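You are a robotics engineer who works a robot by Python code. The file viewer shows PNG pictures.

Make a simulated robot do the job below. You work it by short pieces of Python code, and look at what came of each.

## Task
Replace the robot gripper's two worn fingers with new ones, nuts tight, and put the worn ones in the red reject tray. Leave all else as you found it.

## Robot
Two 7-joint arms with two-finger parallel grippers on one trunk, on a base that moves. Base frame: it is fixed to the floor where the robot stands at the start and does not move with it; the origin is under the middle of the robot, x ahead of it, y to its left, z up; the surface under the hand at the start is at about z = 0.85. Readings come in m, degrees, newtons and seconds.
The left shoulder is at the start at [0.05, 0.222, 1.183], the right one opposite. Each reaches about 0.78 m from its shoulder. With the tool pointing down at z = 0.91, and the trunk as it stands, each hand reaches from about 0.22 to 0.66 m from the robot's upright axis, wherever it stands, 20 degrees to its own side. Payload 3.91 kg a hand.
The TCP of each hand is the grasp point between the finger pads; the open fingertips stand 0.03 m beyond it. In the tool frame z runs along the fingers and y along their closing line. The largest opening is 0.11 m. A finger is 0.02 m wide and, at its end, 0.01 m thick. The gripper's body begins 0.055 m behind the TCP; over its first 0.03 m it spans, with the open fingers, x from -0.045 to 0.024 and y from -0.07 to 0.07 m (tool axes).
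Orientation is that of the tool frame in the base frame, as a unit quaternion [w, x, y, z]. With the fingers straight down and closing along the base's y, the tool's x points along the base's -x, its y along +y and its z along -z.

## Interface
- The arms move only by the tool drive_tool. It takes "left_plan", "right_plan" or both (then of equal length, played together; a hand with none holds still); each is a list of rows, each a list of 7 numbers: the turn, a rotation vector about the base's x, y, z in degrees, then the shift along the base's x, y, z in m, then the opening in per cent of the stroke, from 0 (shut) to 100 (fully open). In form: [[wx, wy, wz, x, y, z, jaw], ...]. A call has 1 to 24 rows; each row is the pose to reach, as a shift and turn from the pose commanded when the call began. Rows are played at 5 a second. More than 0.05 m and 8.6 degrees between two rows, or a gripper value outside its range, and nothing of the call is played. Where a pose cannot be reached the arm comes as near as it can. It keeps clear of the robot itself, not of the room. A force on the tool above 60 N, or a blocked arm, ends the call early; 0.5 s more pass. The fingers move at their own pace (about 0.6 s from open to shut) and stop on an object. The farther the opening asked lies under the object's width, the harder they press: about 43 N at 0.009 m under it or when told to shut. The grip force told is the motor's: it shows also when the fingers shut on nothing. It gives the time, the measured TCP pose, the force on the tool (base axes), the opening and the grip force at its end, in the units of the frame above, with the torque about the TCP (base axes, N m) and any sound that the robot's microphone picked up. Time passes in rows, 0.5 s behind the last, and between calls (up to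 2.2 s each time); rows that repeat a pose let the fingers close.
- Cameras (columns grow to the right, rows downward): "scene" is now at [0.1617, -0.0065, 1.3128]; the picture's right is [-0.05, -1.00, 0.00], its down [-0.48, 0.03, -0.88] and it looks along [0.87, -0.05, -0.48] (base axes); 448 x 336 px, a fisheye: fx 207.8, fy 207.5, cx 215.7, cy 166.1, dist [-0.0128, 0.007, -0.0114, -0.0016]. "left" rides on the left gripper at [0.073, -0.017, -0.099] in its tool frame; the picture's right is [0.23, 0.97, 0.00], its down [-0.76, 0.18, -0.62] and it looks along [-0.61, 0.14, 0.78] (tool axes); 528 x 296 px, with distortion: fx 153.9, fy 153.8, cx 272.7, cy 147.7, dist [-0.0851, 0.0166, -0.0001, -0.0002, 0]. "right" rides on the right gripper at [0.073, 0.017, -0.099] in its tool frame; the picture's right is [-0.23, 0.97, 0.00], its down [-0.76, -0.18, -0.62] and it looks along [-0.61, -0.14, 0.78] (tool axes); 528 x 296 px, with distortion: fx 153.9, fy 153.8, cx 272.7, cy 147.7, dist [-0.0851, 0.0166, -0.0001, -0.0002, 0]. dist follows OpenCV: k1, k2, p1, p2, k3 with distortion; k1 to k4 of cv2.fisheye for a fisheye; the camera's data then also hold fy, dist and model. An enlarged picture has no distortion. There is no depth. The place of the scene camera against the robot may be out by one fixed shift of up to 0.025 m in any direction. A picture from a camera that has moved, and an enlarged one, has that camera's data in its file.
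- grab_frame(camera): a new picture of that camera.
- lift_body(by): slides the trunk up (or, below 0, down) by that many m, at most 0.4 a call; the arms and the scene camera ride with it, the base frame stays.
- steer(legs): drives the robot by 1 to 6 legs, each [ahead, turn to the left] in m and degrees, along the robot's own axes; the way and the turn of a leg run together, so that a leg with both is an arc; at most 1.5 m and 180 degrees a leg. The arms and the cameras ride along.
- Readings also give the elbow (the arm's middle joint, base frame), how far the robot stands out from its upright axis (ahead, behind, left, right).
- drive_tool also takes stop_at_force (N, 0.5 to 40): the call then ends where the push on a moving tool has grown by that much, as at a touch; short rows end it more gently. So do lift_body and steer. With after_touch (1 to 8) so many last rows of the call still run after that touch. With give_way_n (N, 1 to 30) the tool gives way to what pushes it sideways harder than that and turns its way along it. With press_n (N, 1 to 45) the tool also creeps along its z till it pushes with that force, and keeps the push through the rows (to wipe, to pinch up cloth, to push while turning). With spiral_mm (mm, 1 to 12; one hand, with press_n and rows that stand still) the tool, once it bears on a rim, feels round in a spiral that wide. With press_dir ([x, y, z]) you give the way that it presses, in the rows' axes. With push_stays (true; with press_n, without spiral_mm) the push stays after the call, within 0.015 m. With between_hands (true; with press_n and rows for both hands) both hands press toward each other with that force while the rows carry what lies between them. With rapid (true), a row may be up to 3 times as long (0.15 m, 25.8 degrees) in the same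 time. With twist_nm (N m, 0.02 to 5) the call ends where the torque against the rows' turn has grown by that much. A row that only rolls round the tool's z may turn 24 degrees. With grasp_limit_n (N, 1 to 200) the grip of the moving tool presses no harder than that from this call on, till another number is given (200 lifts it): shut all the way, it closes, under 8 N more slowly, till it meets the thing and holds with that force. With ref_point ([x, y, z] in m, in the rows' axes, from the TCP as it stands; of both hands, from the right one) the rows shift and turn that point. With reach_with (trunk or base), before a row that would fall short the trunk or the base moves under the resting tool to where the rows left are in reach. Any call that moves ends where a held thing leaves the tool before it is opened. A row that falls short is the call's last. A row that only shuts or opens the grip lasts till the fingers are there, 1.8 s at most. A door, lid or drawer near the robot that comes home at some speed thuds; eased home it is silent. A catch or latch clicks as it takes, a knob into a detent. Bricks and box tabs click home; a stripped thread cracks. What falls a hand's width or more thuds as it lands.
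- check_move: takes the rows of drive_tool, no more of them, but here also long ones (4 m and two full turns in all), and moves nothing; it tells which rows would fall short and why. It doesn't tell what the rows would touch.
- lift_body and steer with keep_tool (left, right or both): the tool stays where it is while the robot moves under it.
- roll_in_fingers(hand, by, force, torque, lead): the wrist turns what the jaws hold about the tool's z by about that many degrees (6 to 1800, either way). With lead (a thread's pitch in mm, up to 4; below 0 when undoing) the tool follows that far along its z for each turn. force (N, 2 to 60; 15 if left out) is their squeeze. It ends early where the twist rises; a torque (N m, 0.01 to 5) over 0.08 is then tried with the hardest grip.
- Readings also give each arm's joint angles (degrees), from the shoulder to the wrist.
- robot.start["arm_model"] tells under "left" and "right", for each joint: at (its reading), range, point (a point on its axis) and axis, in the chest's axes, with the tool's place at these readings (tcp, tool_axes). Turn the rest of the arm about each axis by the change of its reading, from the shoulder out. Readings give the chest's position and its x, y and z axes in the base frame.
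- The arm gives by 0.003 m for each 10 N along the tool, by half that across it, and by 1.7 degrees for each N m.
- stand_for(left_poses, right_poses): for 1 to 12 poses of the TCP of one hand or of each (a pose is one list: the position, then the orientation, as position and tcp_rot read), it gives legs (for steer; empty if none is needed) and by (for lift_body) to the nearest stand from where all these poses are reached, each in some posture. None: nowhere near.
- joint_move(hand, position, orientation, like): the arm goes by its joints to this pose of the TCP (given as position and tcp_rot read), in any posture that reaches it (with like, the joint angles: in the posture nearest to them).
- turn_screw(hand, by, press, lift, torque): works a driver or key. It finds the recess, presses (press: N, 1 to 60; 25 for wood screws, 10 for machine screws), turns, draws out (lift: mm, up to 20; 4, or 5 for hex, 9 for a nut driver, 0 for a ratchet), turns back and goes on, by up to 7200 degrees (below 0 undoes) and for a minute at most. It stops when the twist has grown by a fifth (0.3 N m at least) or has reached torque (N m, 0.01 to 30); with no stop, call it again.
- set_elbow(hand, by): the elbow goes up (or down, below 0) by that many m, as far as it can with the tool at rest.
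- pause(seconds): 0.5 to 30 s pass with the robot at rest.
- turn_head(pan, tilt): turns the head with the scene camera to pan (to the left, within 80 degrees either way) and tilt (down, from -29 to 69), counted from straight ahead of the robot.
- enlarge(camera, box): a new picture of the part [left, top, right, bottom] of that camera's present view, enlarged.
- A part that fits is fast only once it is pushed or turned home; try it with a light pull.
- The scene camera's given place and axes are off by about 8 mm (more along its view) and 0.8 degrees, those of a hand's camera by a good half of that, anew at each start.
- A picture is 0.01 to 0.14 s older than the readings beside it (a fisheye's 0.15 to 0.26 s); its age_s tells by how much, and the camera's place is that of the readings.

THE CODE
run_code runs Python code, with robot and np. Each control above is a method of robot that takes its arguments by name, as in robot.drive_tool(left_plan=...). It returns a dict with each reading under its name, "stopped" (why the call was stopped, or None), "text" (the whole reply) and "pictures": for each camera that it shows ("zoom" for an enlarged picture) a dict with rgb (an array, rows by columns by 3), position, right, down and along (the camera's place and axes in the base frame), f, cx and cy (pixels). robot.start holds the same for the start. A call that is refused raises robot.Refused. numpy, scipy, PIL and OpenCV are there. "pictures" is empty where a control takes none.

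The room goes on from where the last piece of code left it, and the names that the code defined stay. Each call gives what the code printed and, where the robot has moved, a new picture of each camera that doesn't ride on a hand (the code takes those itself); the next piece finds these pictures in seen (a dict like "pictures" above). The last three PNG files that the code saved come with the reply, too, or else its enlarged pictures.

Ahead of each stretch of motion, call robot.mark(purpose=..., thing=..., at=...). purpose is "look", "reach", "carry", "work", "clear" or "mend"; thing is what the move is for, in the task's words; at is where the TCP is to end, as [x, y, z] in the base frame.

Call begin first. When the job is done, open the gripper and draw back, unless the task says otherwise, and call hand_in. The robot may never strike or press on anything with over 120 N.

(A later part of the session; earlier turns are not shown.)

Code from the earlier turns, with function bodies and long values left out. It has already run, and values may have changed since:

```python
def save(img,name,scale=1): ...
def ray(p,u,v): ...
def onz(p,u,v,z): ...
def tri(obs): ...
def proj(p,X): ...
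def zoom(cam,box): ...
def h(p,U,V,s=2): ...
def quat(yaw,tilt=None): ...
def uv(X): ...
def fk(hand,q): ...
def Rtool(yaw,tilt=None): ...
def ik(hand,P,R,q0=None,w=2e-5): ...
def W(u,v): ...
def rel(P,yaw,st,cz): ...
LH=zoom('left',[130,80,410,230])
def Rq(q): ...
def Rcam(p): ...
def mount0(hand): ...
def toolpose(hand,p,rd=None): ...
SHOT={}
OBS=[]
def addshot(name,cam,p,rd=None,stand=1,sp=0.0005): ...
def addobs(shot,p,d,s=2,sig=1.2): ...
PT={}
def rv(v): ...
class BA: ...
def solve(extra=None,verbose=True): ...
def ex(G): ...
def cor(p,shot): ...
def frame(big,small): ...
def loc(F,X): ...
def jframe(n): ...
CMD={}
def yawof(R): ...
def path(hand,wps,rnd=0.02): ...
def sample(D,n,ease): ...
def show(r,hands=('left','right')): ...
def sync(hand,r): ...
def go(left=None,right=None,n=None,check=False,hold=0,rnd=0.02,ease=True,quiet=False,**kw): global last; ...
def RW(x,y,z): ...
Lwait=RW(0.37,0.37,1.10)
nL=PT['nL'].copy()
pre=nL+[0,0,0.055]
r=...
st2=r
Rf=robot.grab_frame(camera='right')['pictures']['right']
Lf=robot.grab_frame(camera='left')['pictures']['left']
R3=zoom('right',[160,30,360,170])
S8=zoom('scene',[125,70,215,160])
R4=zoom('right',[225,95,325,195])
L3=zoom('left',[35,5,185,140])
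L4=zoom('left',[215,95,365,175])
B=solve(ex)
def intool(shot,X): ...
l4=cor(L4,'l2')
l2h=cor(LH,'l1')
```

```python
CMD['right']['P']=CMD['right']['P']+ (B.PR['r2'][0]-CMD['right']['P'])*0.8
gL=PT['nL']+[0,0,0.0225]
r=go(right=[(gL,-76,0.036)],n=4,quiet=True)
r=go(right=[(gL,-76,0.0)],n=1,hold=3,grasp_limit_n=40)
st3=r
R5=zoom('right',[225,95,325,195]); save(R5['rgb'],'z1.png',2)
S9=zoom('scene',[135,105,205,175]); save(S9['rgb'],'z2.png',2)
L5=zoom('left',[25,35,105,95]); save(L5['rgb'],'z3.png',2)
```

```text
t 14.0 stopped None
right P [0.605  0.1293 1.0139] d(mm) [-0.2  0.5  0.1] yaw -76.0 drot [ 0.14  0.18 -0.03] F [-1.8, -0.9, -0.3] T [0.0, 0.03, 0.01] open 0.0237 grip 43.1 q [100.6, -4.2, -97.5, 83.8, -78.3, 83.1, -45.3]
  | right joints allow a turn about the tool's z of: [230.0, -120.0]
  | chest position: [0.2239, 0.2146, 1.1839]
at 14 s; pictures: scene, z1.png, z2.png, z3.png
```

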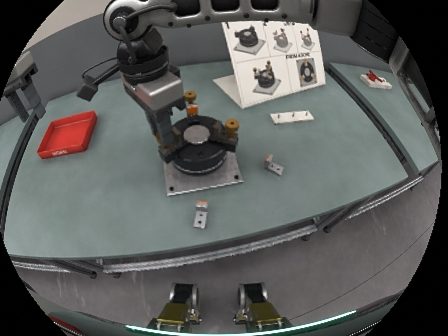

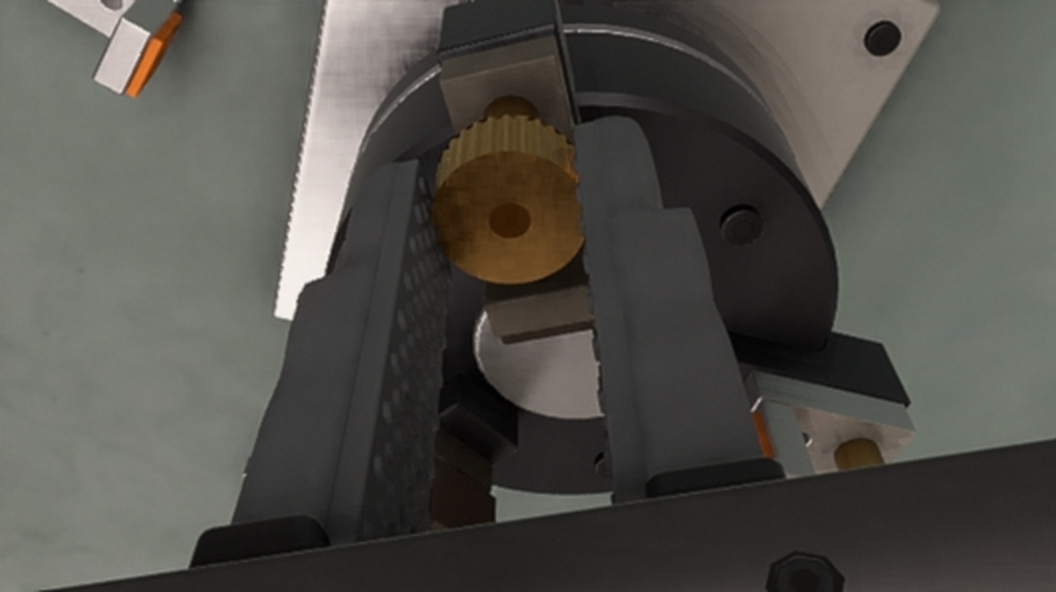

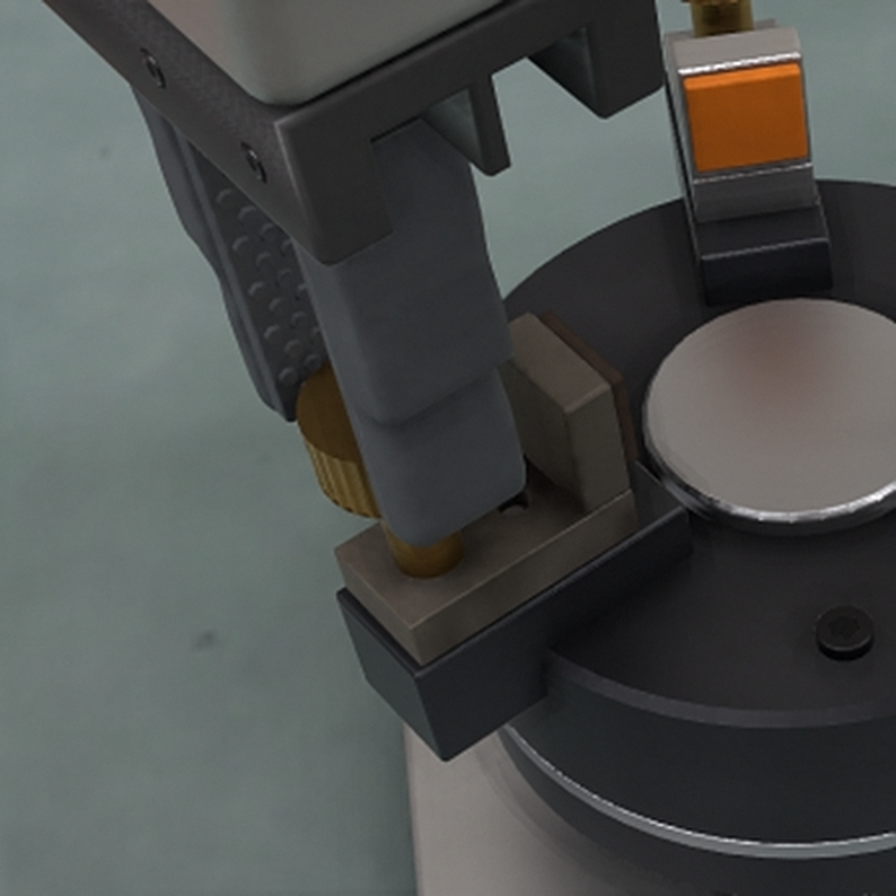

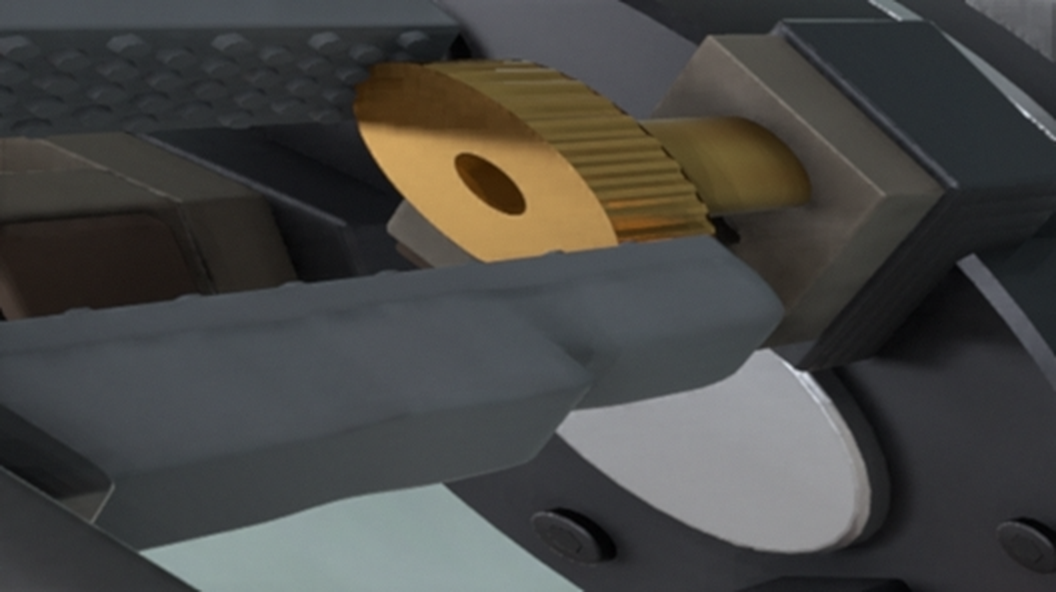

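```python
addshot('r3','right',R5,st3);addshot('l3','left',L5,st3);addshot('s4','scene',S9)
SHOT['r3']['open']=0.0237
addobs('r3',R5,dict(nL=(509,220),t2=(742,226),b4=(883,38)))
addobs('r3',R5,{'@r3:T-+':(417,160),'@r3:T++':(575,125)},sig=3)
addobs('l2',L5,dict(nL=(490,184)))
addobs('l2',L5,{'@r3:T++':(710,236)},sig=4)
addobs('s4',S9,dict(t1=(845,630)))
addobs('s4',S9,{'@r3:T++':(293,421),'@r3:B-2':(256,161),'@r3:B-1':(154,69)},sig=3)
del SHOT['l3']
for o in list(OBS):
    if o[0]=='s4': OBS.remove(o);OBS.append(('s3',)+o[1:])
del SHOT['s4']
B=solve(ex)
s9,l5,r5=cor(S9,'s3'),cor(L5,'l2'),cor(R5,'r3')
print('tip',tri([h(s9,293,421),h(l5,710,236),h(r5,575,125)]))
print('upright',tri([h(s9,568,408),h(r5,485,312),h(cor(R4,'r2'),489,205)]),tri([h(s9,609,385),h(r5,494,337),h(cor(R4,'r2'),494,235)]))
print('nut in tool',intool('r3',PT['nL']),B.PR['r3'][0],CMD['right']['P'])
```

```text
rms 0.5190086657431017 [('s2', '@l1:T++', array([5.3, 0.5]))]
scene [-0.0017  0.004   0.0035  0.0051  0.0019 -0.0004] sd [0.0048 0.0021 0.0019 0.0017 0.0015 0.0013]
left [ 0.0022 -0.0006  0.0042 -0.013  -0.0056 -0.007 ] sd [0.0002 0.0007 0.0009 0.0016 0.0013 0.0013]
right [ 0.0008 -0.0031 -0.0005 -0.008   0.0002  0.0033] sd [0.0002 0.0007 0.0009 0.0016 0.0013 0.0013]
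shift [-0.0013  0.0095 -0.0106] sd [0.002  0.0048 0.0025]
stand0 [0.002  0.0001 0.0005] sd [0.0007 0.0007 0.001 ]
hf [ 0.0234  0.0252  0.0459 -0.0642  0.0096  0.0295  0.0559] sd [0.0003 0.0002 0.0002 0.001  0.0002 0.001  0.0002]
Ab [0.4789 0.1251 0.8596] sd [0.0005 0.0004 0.0011]
As [0.4918 0.1158 0.8596] sd [0.0005 0.0004 0.0012]
Bb [ 0.5075 -0.0909  0.8596] sd [0.0005 0.0005 0.0012]
Bs [ 0.5214 -0.083   0.8596] sd [0.0006 0.0005 0.0012]
b1 [0.5736 0.1467 0.8621] sd [0.0004 0.0004 0.0011]
b2 [0.5344 0.0085 0.8621] sd [0.0005 0.0004 0.0011]
b3 [ 0.6727 -0.031   0.8621] sd [0.0009 0.0006 0.0012]
b4 [0.7116 0.1076 0.8621] sd [0.0005 0.0005 0.0012]
dL [0.6086 0.1134 0.9581] sd [0.0005 0.0004 0.0011]
dR [0.5819 0.0186 0.958 ] sd [0.0006 0.0004 0.0011]
nF [0.6931 0.0382 0.9917] sd [0.0005 0.0004 0.0011]
nL [0.6051 0.1288 0.9917] sd [0.0003 0.0003 0.0011]
nR [0.5707 0.0074 0.9916] sd [0.0004 0.0004 0.0011]
p1 [ 0.6503 -0.2084  0.8715] sd [0.0007 0.001  0.0014]
p2 [ 0.6368 -0.257   0.8711] sd [0.0008 0.0013 0.0015]
t1 [0.5751 0.0718 0.938 ] sd [0.0004 0.0004 0.0011]
t2 [0.6586 0.0927 0.938 ] sd [0.0004 0.0004 0.0011]
t3 [0.6349 0.0093 0.938 ] sd [0.0005 0.0005 0.0011]
tip (array([0.6153, 0.1414, 0.984 ]), array([0.0001, 0.0002, 0.0002]))
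upright (array([0.6008, 0.1034, 0.9821]), array([0.0003, 0.0009, 0.0008])) (array([0.6022, 0.0962, 0.9818]), array([0.0001, 0.0002, 0.0003]))
nut in tool [-0.3391 -0.039  22.1813] [0.6051 0.1292 1.0138] [0.6052 0.1288 1.0138]
at 14 s; pictures: none, as the robot has not moved
```

```python
robot.mark(purpose='work',thing='undo the nut of the left worn finger',at=list(gL))
r=go(right=[(gL,-72,0.0)],n=2,hold=2)
```

```text
t 14.9 stopped None
right P [0.605  0.1293 1.0139] d(mm) [-0.2  0.5  0.1] yaw -72.2 drot [-0.05  0.32 -0.18] F [-1.7, -2.3, -0.2] T [0.01, -0.02, -0.05] open 0.0237 grip 42.5 q [100.4, -4.3, -97.3, 83.8, -78.5, 83.4, -49.1]
  | right joints allow a turn about the tool's z of: [240.0, -120.0]
  | chest position: [0.2238, 0.2144, 1.1839]
at 15 s; pictures: scene
```

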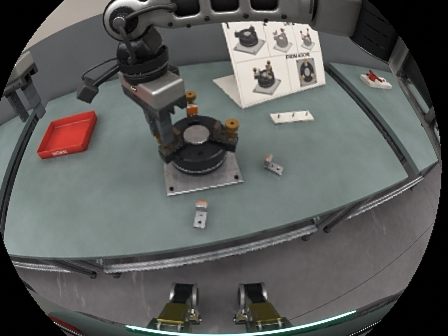

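```python
r=robot.roll_in_fingers(hand='right',by=-720,force=20,torque=0.8,lead=-0.8); last=r; show(r,['right'])
R6=zoom('right',[225,95,325,195]); save(R6['rgb'],'z1.png',2)
S10=zoom('scene',[135,105,205,175]); save(S10['rgb'],'z2.png',2)
L6=zoom('left',[25,35,105,95]); save(L6['rgb'],'z3.png',2)
```

```text
t 70.2 stopped None
right P [0.6041 0.129  1.0163] d(mm) [-1.1  0.2  2.5] yaw -72.0 drot [ 0.23  0.12 -0.02] F [0.5, -0.7, -0.2] T [0.0, -0.04, -0.03] open 0.0381 grip 0.0 q [94.9, -3.6, -91.2, 84.1, -84.8, 88.9, -48.6]
  | chest position: [0.2241, 0.2146, 1.1839]
  | fingers rolled: -720.0
  | strokes: 6
at 70 s; pictures: scene, z1.png, z2.png, z3.png
```

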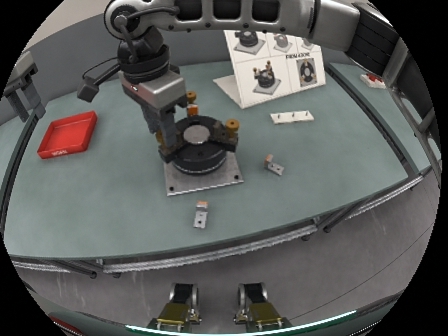

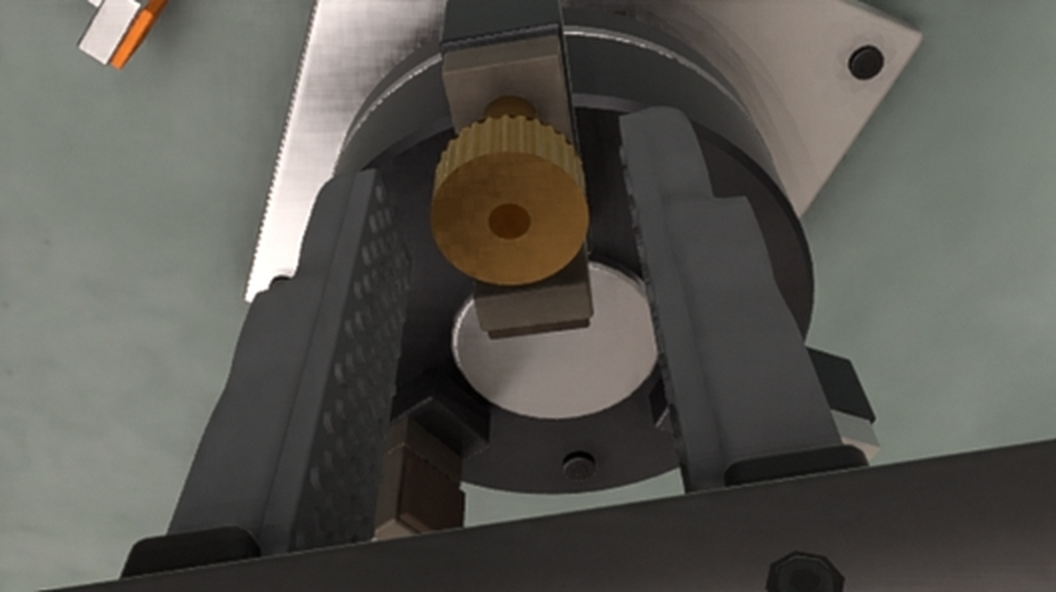

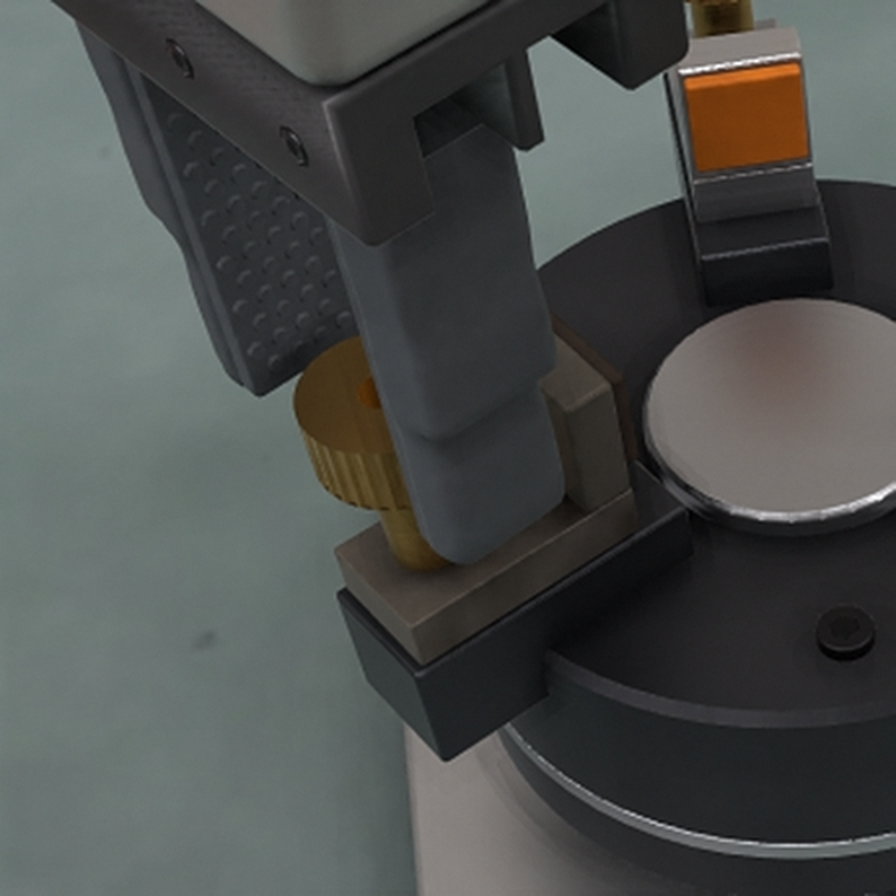

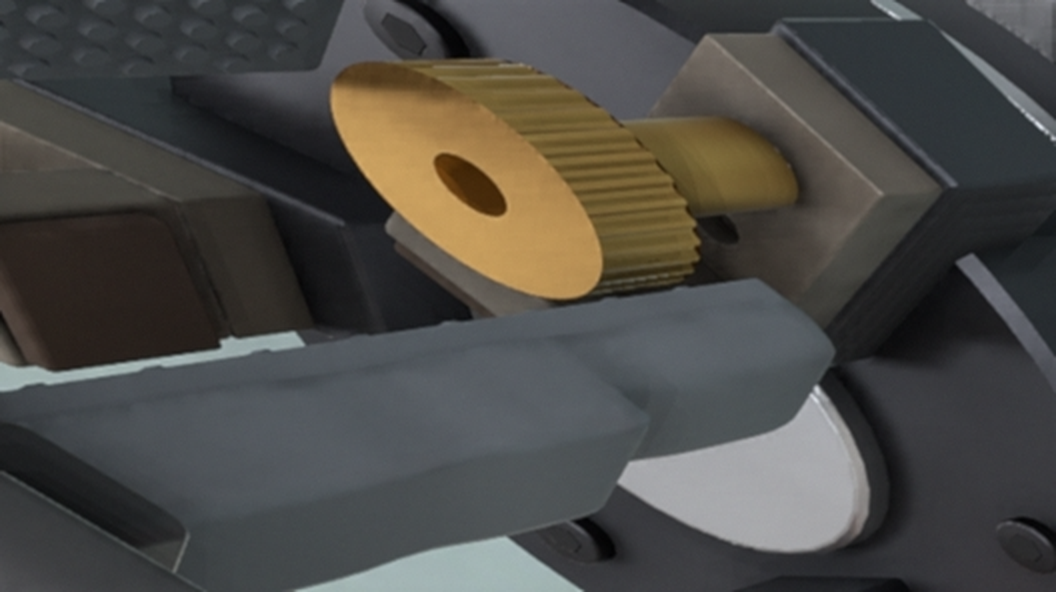

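```python
def on_axis(p,U,V,X0):
    o,d=ray(*h(p,U,V)); A=np.c_[d,-np.array([0,0,1.])]; t=np.linalg.lstsq(A,X0-o,rcond=None)[0]; return t[1],np.linalg.norm(o+d*t[0]-X0-[0,0,t[1]])
print(on_axis(l5,490,184,PT['nL']),on_axis(cor(L6,'l2'),470,184,PT['nL']))
print(r['text'])
```

```text
(np.float64(0.00017687188438590424), np.float64(0.0001381818318284154)) (np.float64(0.0021656687671808544), np.float64(2.7888084457888435e-05))
t: 70.2
left_position: [0.7265, 0.3666, 1.1004]
left_tcp_rot: [-0.002, 0.243, 0.97, -0.001]
left_ft_force: [0.6, -0.2, -0.2]
left_mean force: [0.02, -0.02, 0.2]
left_ft_torque: [-0.02, -0.02, 0.02]
left_opening: 0.0499
left_gripper_force: 0.0
left_joint angles: [99.2, 77.1, -79.5, 109.6, -81.0, 107.6, -146.0]
left_elbow: [0.5808, 0.5965, 1.2012]
right_position: [0.6041, 0.129, 1.0163]
right_tcp_rot: [-0.002, 0.588, 0.809, 0.001]
right_ft_force: [0.5, -0.7, -0.2]
right_mean force: [0.11, -0.08, 0.07]
right_ft_torque: [0.0, -0.04, -0.03]
right_opening: 0.0381
right_gripper_force: 0.0
right_joint angles: [94.9, -3.6, -91.2, 84.1, -84.8, 88.9, -48.6]
right_elbow: [0.4412, -0.1109, 1.2065]
trunk travel left (down, up): [-0.425, 0.057]
robot x, y, heading: [0.2247, 0.2103, -28.0]
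stands out: [0.433, 0.293, 0.571, 0.293]
chest position: [0.2241, 0.2146, 1.1839]
chest axes: [[0.8827, -0.4699, 0.0], [0.4699, 0.8827, 0.0], [0.0, 0.0, 1.0]]
head pan, tilt: [0.0, 55.1]
fingers rolled: -720.0
strokes: 6
at 70 s; pictures: none, as the robot has not moved
```

```python
r=robot.roll_in_fingers(hand='right',by=-1800,force=20,torque=0.8,lead=-1.0); last=r; show(r,['right'])
R6=zoom('right',[225,95,325,195]); save(R6['rgb'],'z1.png',2)
S10=zoom('scene',[135,105,205,175]); save(S10['rgb'],'z2.png',2)
L6=zoom('left',[25,35,105,95]); save(L6['rgb'],'z3.png',2)
```

```text
t 125.7 stopped it has come off its thread and is still held
right P [0.6053 0.1275 1.023 ] d(mm) [ 0.1 -1.3  9.2] yaw 28.0 drot [ -0.36  -0.06 100.02] F [-0.7, 0.4, -0.6] T [0.01, 0.05, -0.02] open 0.0242 grip 16.5 q [93.3, -3.7, -88.0, 84.1, -87.3, 92.1, -148.1]
  | chest position: [0.2241, 0.2146, 1.1839]
  | fingers rolled: -820.0
  | strokes: 6
  | stopped: it has come off its thread and is still held
at 126 s; pictures: scene, z1.png, z2.png, z3.png
```

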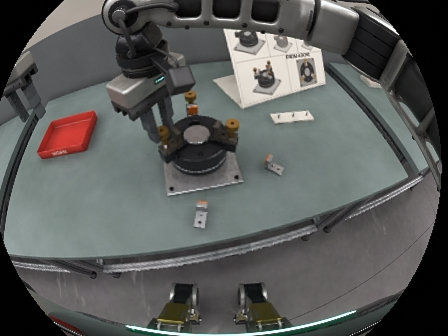

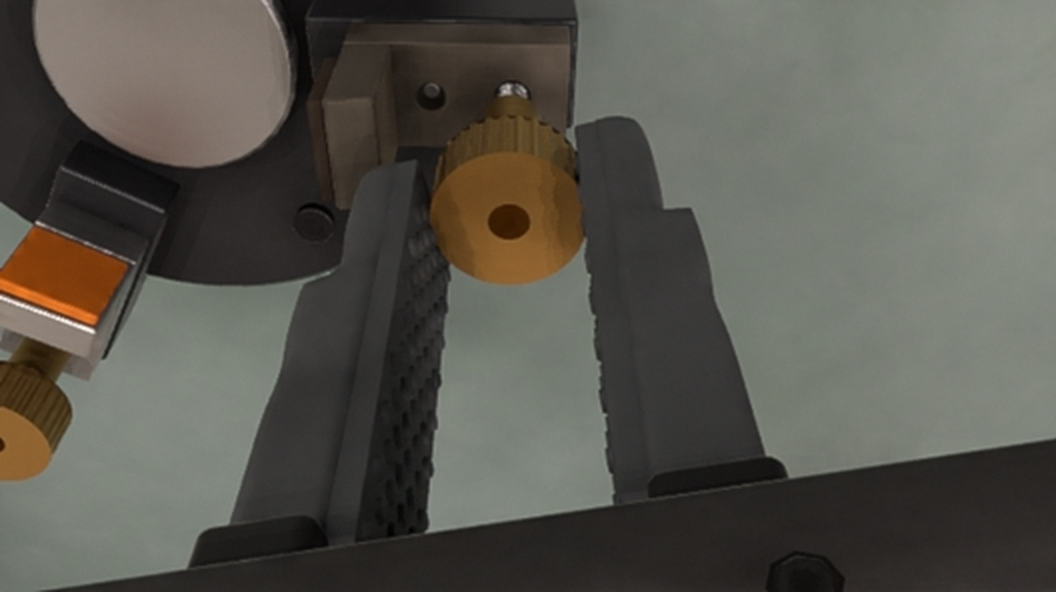

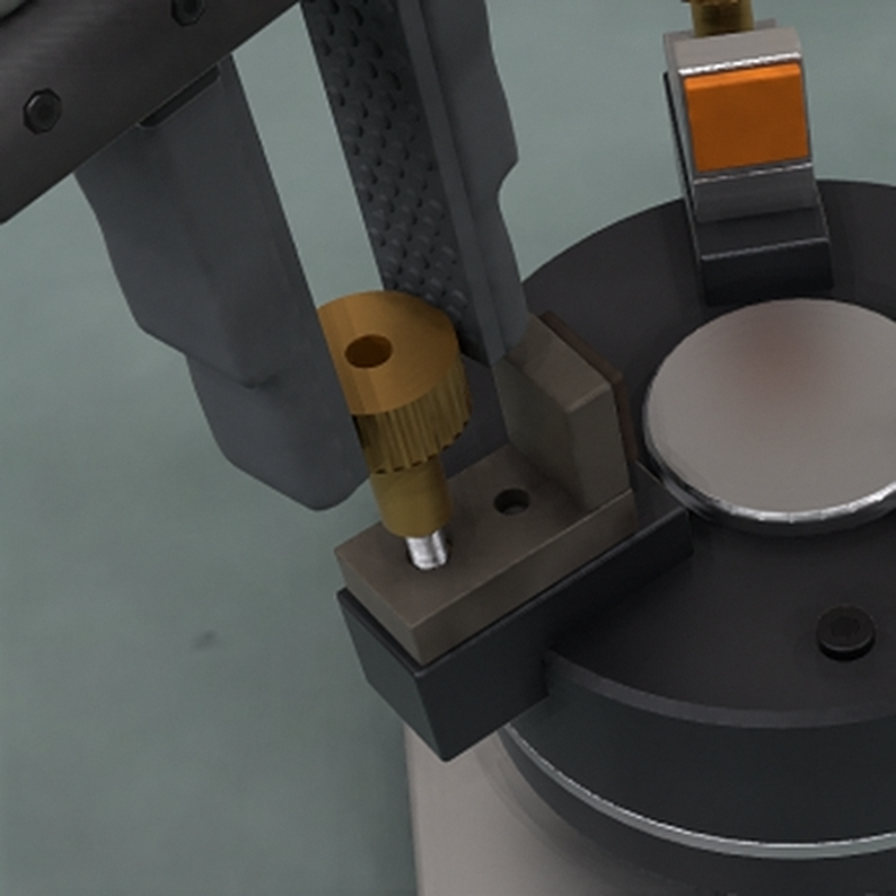

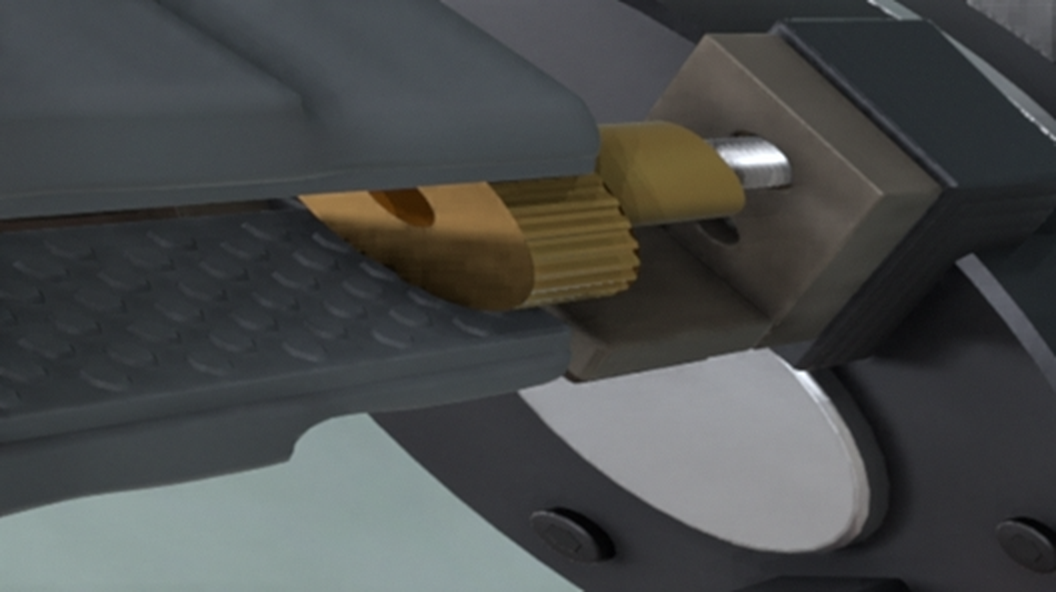

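```python
st4=last
addshot('r4','right',R6,st4);SHOT['r4']['open']=0.0242
addobs('r4',R6,dict(dL=(431,96),t3=(314,222)))
print(toolpose('right',R6),toolpose('right',R6,st4)[0])
CMD['right']['P']=toolpose('right',R6,st4)[0];CMD['right']['R']=toolpose('right',R6)[1];CMD['right']['jaw']=0
offL=dict(P=CMD['right']['P'].copy(),R=CMD['right']['R'].copy())
CMD['left']['P']=B.PR['l2'][0].copy()
FL=jframe('nL');FR=jframe('nR');FA=frame('Ab','As');FB=frame('Bb','Bs')
def grip_pose(F,x=0.020,dz=0.025): return F[0]+F[1]@np.array([x,0,dz])
wL=grip_pose(FL);print(wL,FL[2])
Rpark=RW(0.36,-0.19,1.09)
robot.mark(purpose='carry',thing='nut, held aside',at=list(Rpark))
r=go(right=[(offL['P']+[0,0,0.028],None,0)],n=4,grasp_limit_n=25,hold=0)
S11=zoom('scene',[135,105,205,175]); save(S11['rgb'],'z1.png',2)
L7=zoom('left',[25,35,105,95]); save(L7['rgb'],'z2.png',2)
r=go(left=[(Lwait+[-0.02,-0.04,0],-33,0.045),(wL+[0.02,0.06,0.08],-66,0.045),(wL+[0,0,0.05],FL[2],0.045)],right=[(RW(0.375,0.03,1.085),20,0),(Rpark,-5,0)],check=True)
```

```text
(array([0.6047, 0.1272, 1.0223]), array([[-0.8831, -0.4691,  0.0047],
       [-0.4691,  0.8831, -0.0031],
       [-0.0027, -0.0049, -1.    ]])) [0.605  0.1274 1.0226]
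[0.61   0.1094 0.9831] -75.9285910048878
t 126.9 stopped None
right P [0.6042 0.1285 1.0517] d(mm) [-0.8  1.1  1.1] yaw 28.0 drot [ 0.01 -0.01  0.04] F [0.3, -1.0, -1.2] T [0.0, 0.02, 0.02] open 0.0238 grip 24.9 q [96.0, -4.0, -85.5, 83.2, -84.9, 94.8, -148.4]
  | right joints allow a turn about the tool's z of: [340.0, -20.0]
  | chest position: [0.224, 0.2146, 1.1839]
8 rows: every row is in reach
at 127 s; pictures: scene, z1.png, z2.png
```

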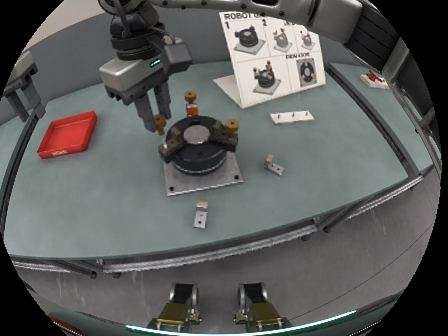

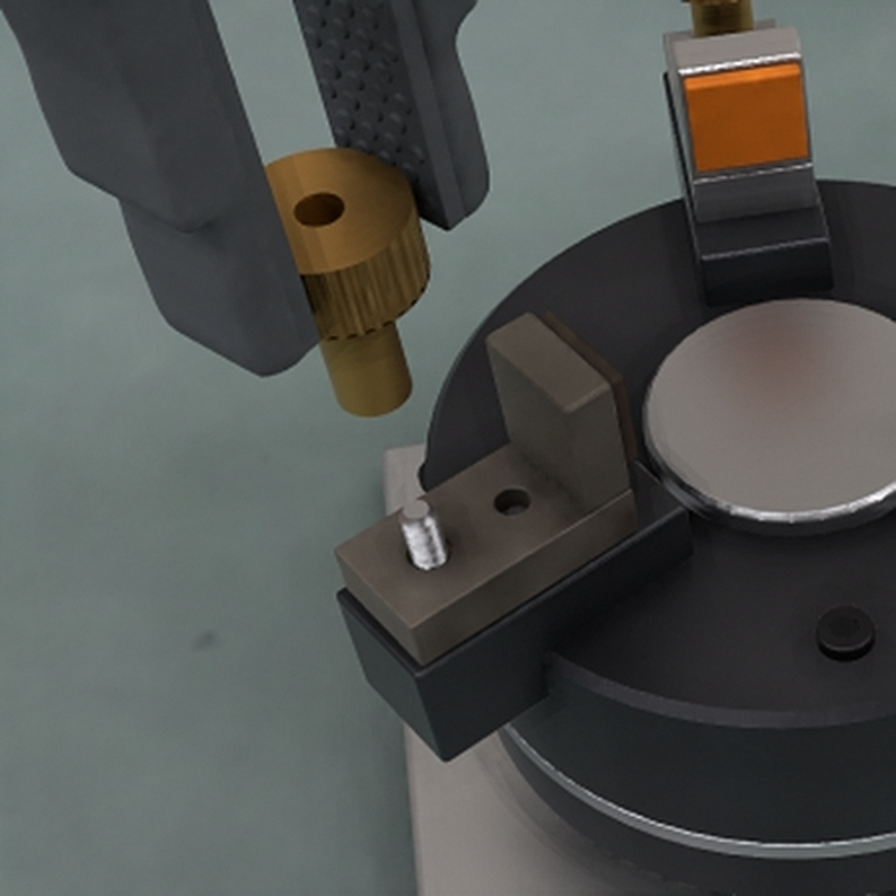

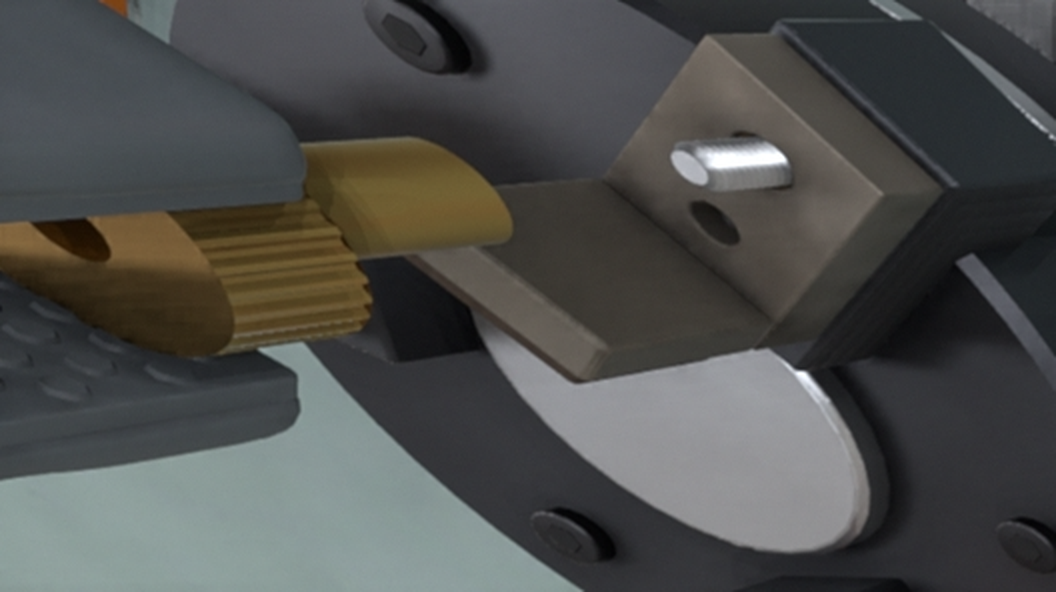

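```python
addobs('s3',S11,dict(sL=(415,510)));addobs('l2',L7,dict(sL=(688,166)))
print('stud top',tri([h(cor(S11,'s3'),415,510),h(cor(L7,'l2'),688,166)]))
robot.mark(purpose='reach',thing='left worn finger',at=list(wL))
r=go(left=[(Lwait+[-0.02,-0.04,0],-33,0.045),(wL+[0.02,0.06,0.08],-66,0.045),(wL+[0,0,0.05],FL[2],0.045)],right=[(RW(0.375,0.03,1.085),20,0),(Rpark,-5,0)],n=10)
st5=r
L8=zoom('left',[190,45,340,175]); save(L8['rgb'],'z1.png',2)
S12=zoom('scene',[135,85,225,175]); save(S12['rgb'],'z2.png',2)
Rf=robot.grab_frame(camera='right')['pictures']['right'];save(Rf['rgb'],'z3.png',2)
```

```text
stud top (array([0.605 , 0.1292, 0.9682]), array([0.0002, 0.0002]))
t 129.4 stopped None
left P [0.6095 0.1102 1.0329] d(mm) [-0.5  0.8 -0.2] yaw -76.2 drot [ 0.14  0.18 -0.26] F [-0.1, -1.0, 0.4] T [-0.01, 0.01, 0.02] open 0.045 grip 0.1 q [92.7, 32.7, -85.5, 110.5, -85.5, 95.0, -150.1]
right P [ 0.4529 -0.122   1.0908] d(mm) [-0.1  0.8  0.8] yaw -4.9 drot [0.23 0.1  0.07] F [0.1, 0.1, -0.8] T [0.02, 0.03, -0.01] open 0.0238 grip 25.1 q [98.2, 52.3, -79.3, 120.0, -76.6, 102.1, -133.6]
  | left joints allow a turn about the tool's z of: [20.0, -320.0]
  | right joints allow a turn about the tool's z of: [310.0, -40.0]
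  | chest position: [0.2241, 0.2145, 1.1833]
at 129 s; pictures: scene, z1.png, z2.png, z3.png
```

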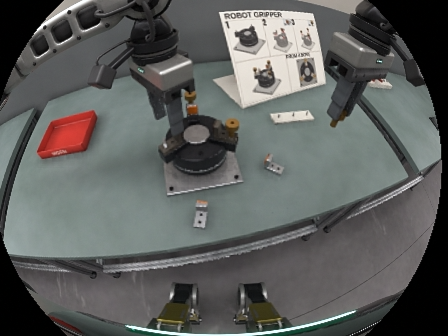

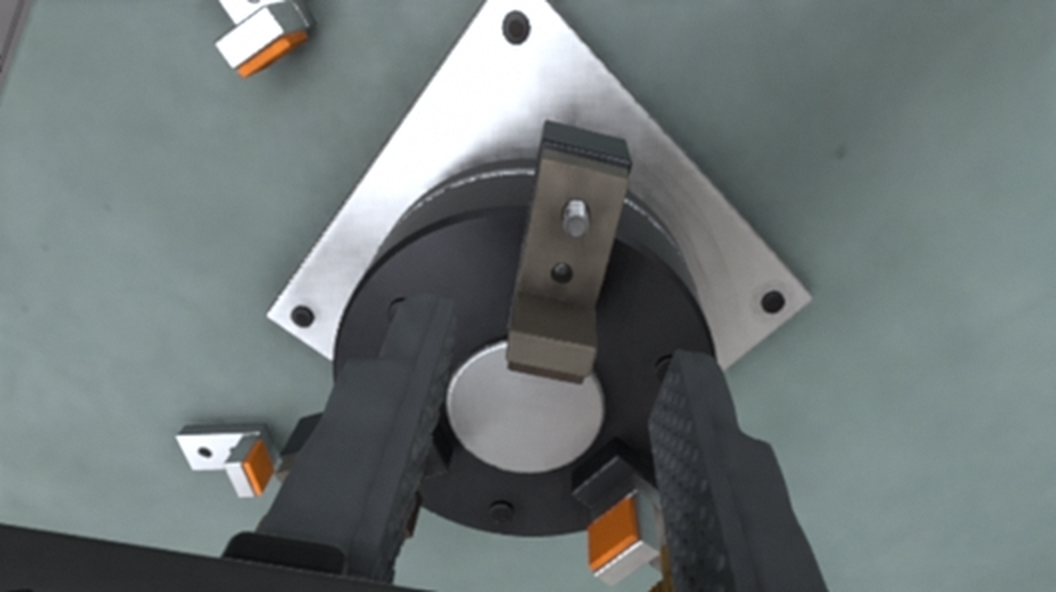

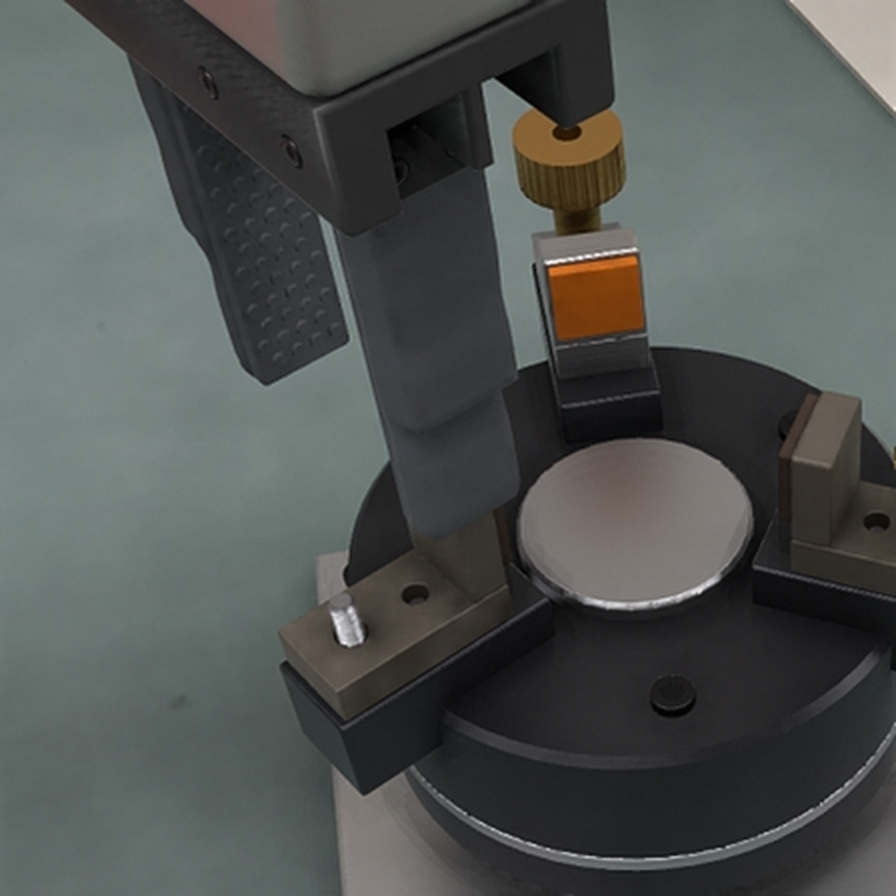

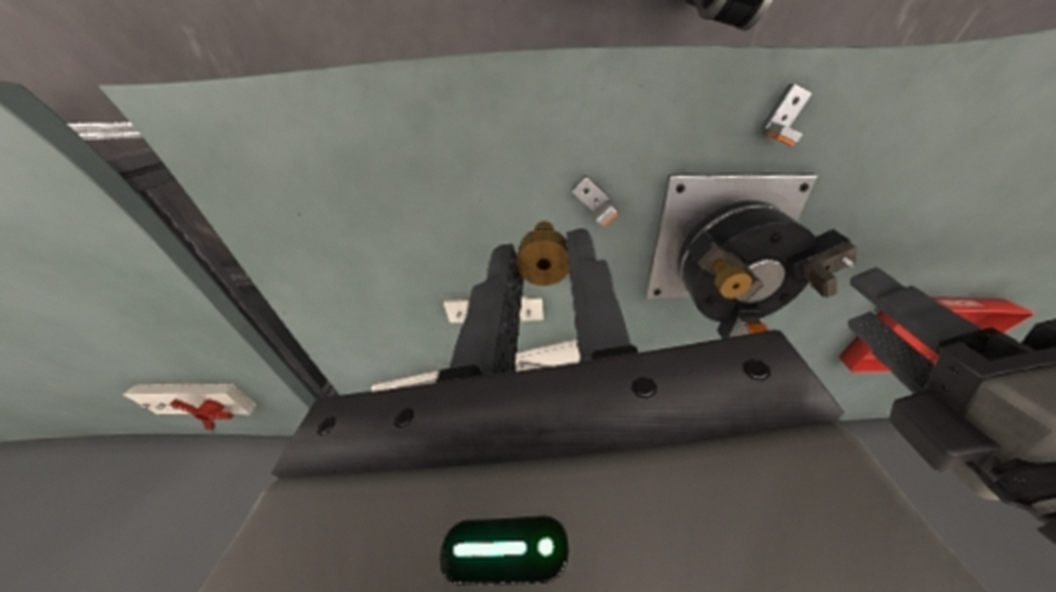

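```python
addshot('l5','left',L8,st5);SHOT['l5']['open']=0.045
addobs('l5',L8,dict(b1=(516,27),b2=(302,316),b4=(773,301),Bb=(205,452),t3=(501,513),dL=(561,272),sL=(574,226)))
addobs('l5',L8,{'@l5:T++':(676,351),'@l5:T+-':(648,423)},sig=3)
addobs('s3',S12,{'@l5:T++':(265,385),'@l5:T+-':(348,342),'@l5:B-2':(291,151),'@l5:B-1':(209,81)},sig=3)
def ex(G):
    r=[]
    for g in (['nL','nR','nF'],['dL','dR'],['Ab','As','Bb','Bs'],['b1','b2','b3','b4'],['t1','t2','t3']):
        for a in g[1:]: r.append((G(a)[2]-G(g[0])[2])/.0002)
    r+=list((G('sL')-G('nL'))[:2]/.0001)
    return r
B=solve(ex)
FL=jframe('nL');wL=grip_pose(FL)
print('stud/dowel in tool',intool('l5',FL[0]),intool('l5',PT['dL']),B.PR['l5'][0],CMD['left']['P'],wL,yawof(B.PR['l5'][1]))
```

```text
rms 17.944997685345548 [('s2', '@l1:T++', array([5.4, 0.6])), ('r4', 'dL', array([5.2, 3.6])), ('r4', 't3', array([-302.6, -135.7]))]
scene [-0.0017  0.0037  0.0036  0.0042  0.0015  0.0002] sd [0.0047 0.0021 0.0019 0.0016 0.0015 0.0012]
left [ 0.0022 -0.0004  0.0042 -0.012  -0.005  -0.0066] sd [0.0002 0.0006 0.0009 0.0014 0.0012 0.0012]
right [ 0.0009 -0.0029 -0.0008 -0.0061 -0.0009  0.0039] sd [0.0002 0.0007 0.0009 0.0015 0.0013 0.0012]
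shift [-0.0016  0.0093 -0.0108] sd [0.002  0.0048 0.0024]
stand0 [0.0019 0.0002 0.0004] sd [0.0006 0.0006 0.001 ]
hf [ 0.0234  0.0252  0.0459 -0.0644  0.0096  0.0296  0.0559] sd [0.0003 0.0002 0.0002 0.001  0.0002 0.001  0.0002]
Ab [0.4787 0.1252 0.8591] sd [0.0004 0.0004 0.0011]
As [0.4916 0.116  0.8591] sd [0.0005 0.0004 0.0011]
Bb [ 0.5071 -0.0909  0.8591] sd [0.0005 0.0005 0.0011]
Bs [ 0.5211 -0.083   0.8591] sd [0.0005 0.0005 0.0011]
b1 [0.5735 0.147  0.8616] sd [0.0004 0.0004 0.0011]
b2 [0.5342 0.0086 0.8616] sd [0.0004 0.0004 0.0011]
b3 [ 0.6724 -0.0311  0.8616] sd [0.0009 0.0006 0.0011]
b4 [0.7116 0.1079 0.8616] sd [0.0005 0.0005 0.0011]
dL [0.6085 0.1133 0.9575] sd [0.0004 0.0003 0.0011]
dR [0.5818 0.0186 0.9575] sd [0.0005 0.0004 0.0011]
nF [0.693  0.0381 0.9912] sd [0.0004 0.0004 0.0011]
nL [0.6051 0.1289 0.9912] sd [0.0003 0.0003 0.001 ]
nR [0.5706 0.0074 0.9911] sd [0.0004 0.0004 0.0011]
p1 [ 0.6503 -0.2087  0.8705] sd [0.0007 0.001  0.0014]
p2 [ 0.6367 -0.2573  0.8701] sd [0.0007 0.0013 0.0014]
sL [0.605  0.1289 0.9676] sd [0.0003 0.0003 0.0011]
t1 [0.5749 0.0718 0.9377] sd [0.0004 0.0003 0.0011]
t2 [0.6586 0.0928 0.9376] sd [0.0004 0.0004 0.0011]
t3 [0.6354 0.0103 0.9378] sd [0.0005 0.0005 0.0011]
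stud/dowel in tool [17.3185 -0.6913 75.8264] [ 1.3439 -1.0292 75.7491] [0.6101 0.1119 1.0333] [0.61   0.1094 1.0331] [0.6099 0.1095 0.9825] -76.23485953936087
at 129 s; pictures: none, as the robot has not moved
```

```python
for o in list(OBS):
    if o[0]=='r4' and o[1]=='t3': OBS.remove(o);OBS.append(('r4','t2')+o[2:])
B=solve(ex)
FL=jframe('nL');wL=grip_pose(FL)
print('stud/dowel in tool',intool('l5',FL[0]),intool('l5',PT['dL']),B.PR['l5'][0],CMD['left']['P'],wL,yawof(B.PR['l5'][1]))
print(toolpose('left',L8)[0],st5['left_position'])
for s in SHOT: print(s,1000*B.x[B.ix[s]][:3],np.degrees(B.x[B.ix[s]][3:]))
```

```text
rms 0.5607373255770775 [('s2', '@l1:T++', array([5.2, 0.4]))]
scene [-0.0017  0.004   0.0035  0.0051  0.002   0.    ] sd [0.0047 0.0021 0.0019 0.0016 0.0014 0.0012]
left [ 0.0023 -0.0005  0.0047 -0.0125 -0.0063 -0.0067] sd [0.0002 0.0007 0.0009 0.0014 0.0012 0.0012]
right [ 0.0008 -0.003  -0.0002 -0.0072 -0.      0.0034] sd [0.0002 0.0007 0.0009 0.0015 0.0012 0.0012]
shift [-0.0012  0.0093 -0.0111] sd [0.002  0.0048 0.0024]
stand0 [0.0018 0.0001 0.0004] sd [0.0006 0.0006 0.001 ]
hf [ 0.0233  0.025   0.0457 -0.064   0.0095  0.0295  0.0558] sd [0.0003 0.0002 0.0002 0.001  0.0002 0.001  0.0002]
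Ab [0.4788 0.1248 0.8594] sd [0.0004 0.0004 0.0011]
As [0.4917 0.1155 0.8594] sd [0.0004 0.0004 0.0011]
Bb [ 0.5071 -0.0911  0.8594] sd [0.0005 0.0005 0.0011]
Bs [ 0.5211 -0.0832  0.8594] sd [0.0005 0.0005 0.0011]
b1 [0.5735 0.1465 0.8619] sd [0.0004 0.0004 0.0011]
b2 [0.5342 0.0082 0.8619] sd [0.0004 0.0004 0.0011]
b3 [ 0.6724 -0.0314  0.8619] sd [0.0009 0.0006 0.0011]
b4 [0.7114 0.1074 0.8619] sd [0.0005 0.0004 0.0011]
dL [0.6088 0.113  0.9575] sd [0.0004 0.0003 0.0011]
dR [0.5819 0.0182 0.9575] sd [0.0005 0.0004 0.0011]
nF [0.6929 0.0378 0.9913] sd [0.0004 0.0004 0.0011]
nL [0.605  0.1285 0.9913] sd [0.0003 0.0003 0.001 ]
nR [0.5706 0.0071 0.9912] sd [0.0004 0.0004 0.0011]
p1 [ 0.6499 -0.2086  0.8713] sd [0.0007 0.001  0.0013]
p2 [ 0.6363 -0.2571  0.871 ] sd [0.0007 0.0013 0.0014]
sL [0.6049 0.1286 0.9677] sd [0.0003 0.0003 0.0011]
t1 [0.575  0.0714 0.9377] sd [0.0003 0.0003 0.0011]
t2 [0.6584 0.0924 0.9377] sd [0.0004 0.0003 0.0011]
t3 [0.6348 0.0089 0.9377] sd [0.0004 0.0005 0.0011]
stud/dowel in tool [17.1401 -0.7807 76.0205] [ 1.2226 -0.7232 75.944 ] [0.6101 0.1117 1.0334] [0.61   0.1094 1.0331] [0.6099 0.1091 0.9825] -76.24111652659506
[0.6087 0.1125 1.0321] [0.6095, 0.1102, 1.0329]
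s0 [ 0.0427  0.1987 -0.0187] [-0.0008  0.0067  0.0262]
s1 [1.4961 0.1187 0.4164] [ 0.0054 -0.0947  0.0023]
s2 [-0.6727 -0.2821 -0.0183] [ 0.0079  0.0555 -0.0448]
l0 [-0.2408 -0.4117  0.175 ] [-0.0072  0.0091 -0.0391]
r0 [-0.322   0.0859 -0.0207] [-0.0037  0.0064  0.0234]
l1 [ 0.7379 -0.0811 -0.4564] [0.0075 0.0008 0.0293]
r1 [-0.0776 -0.3347  0.1235] [ 0.0047 -0.0252 -0.0129]
r2 [-0.5556 -0.9566 -0.1543] [ 0.0217  0.005  -0.0085]
l2 [-0.2834  0.4167 -0.265 ] [-0.0043 -0.027   0.0004]
s3 [-0.3799  0.4628 -0.392 ] [0.005  0.0108 0.0146]
r3 [ 0.0439 -0.457  -0.2591] [-0.0057  0.007  -0.0062]
r4 [0.0792 0.7196 0.139 ] [ 0.0046 -0.0042  0.0023]
l5 [0.9776 0.3985 0.9283] [-0.0109  0.0052  0.0007]
at 129 s; pictures: none, as the robot has not moved
```

```python
CMD['left']['P']=B.PR['l5'][0].copy();CMD['left']['R']=B.PR['l5'][1].copy()
r=go(left=[(wL,FL[2],0.034)],n=5,quiet=True)
r=go(left=[(wL,FL[2],0.0)],n=1,hold=3)
st6=r
L9=zoom('left',[215,70,315,170]); save(L9['rgb'],'z1.png',2)
S13=zoom('scene',[135,105,205,175]); save(S13['rgb'],'z2.png',2)
R7=zoom('right',[385,95,465,165]); save(R7['rgb'],'z3.png',2)
```

```text
t 132.0 stopped None
left P [0.6101 0.1087 0.9825] d(mm) [ 0.2 -0.4  0. ] yaw -75.7 drot [-0.25  0.05  0.05] F [-2.1, -0.5, -0.2] T [0.01, 0.0, -0.02] open 0.0214 grip 42.8 q [87.4, 32.8, -89.0, 110.8, -92.2, 90.1, -149.7]
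  | left joints allow a turn about the tool's z of: [20.0, -320.0]
  | chest position: [0.224, 0.2146, 1.1832]
at 132 s; pictures: scene, z1.png, z2.png, z3.png
```

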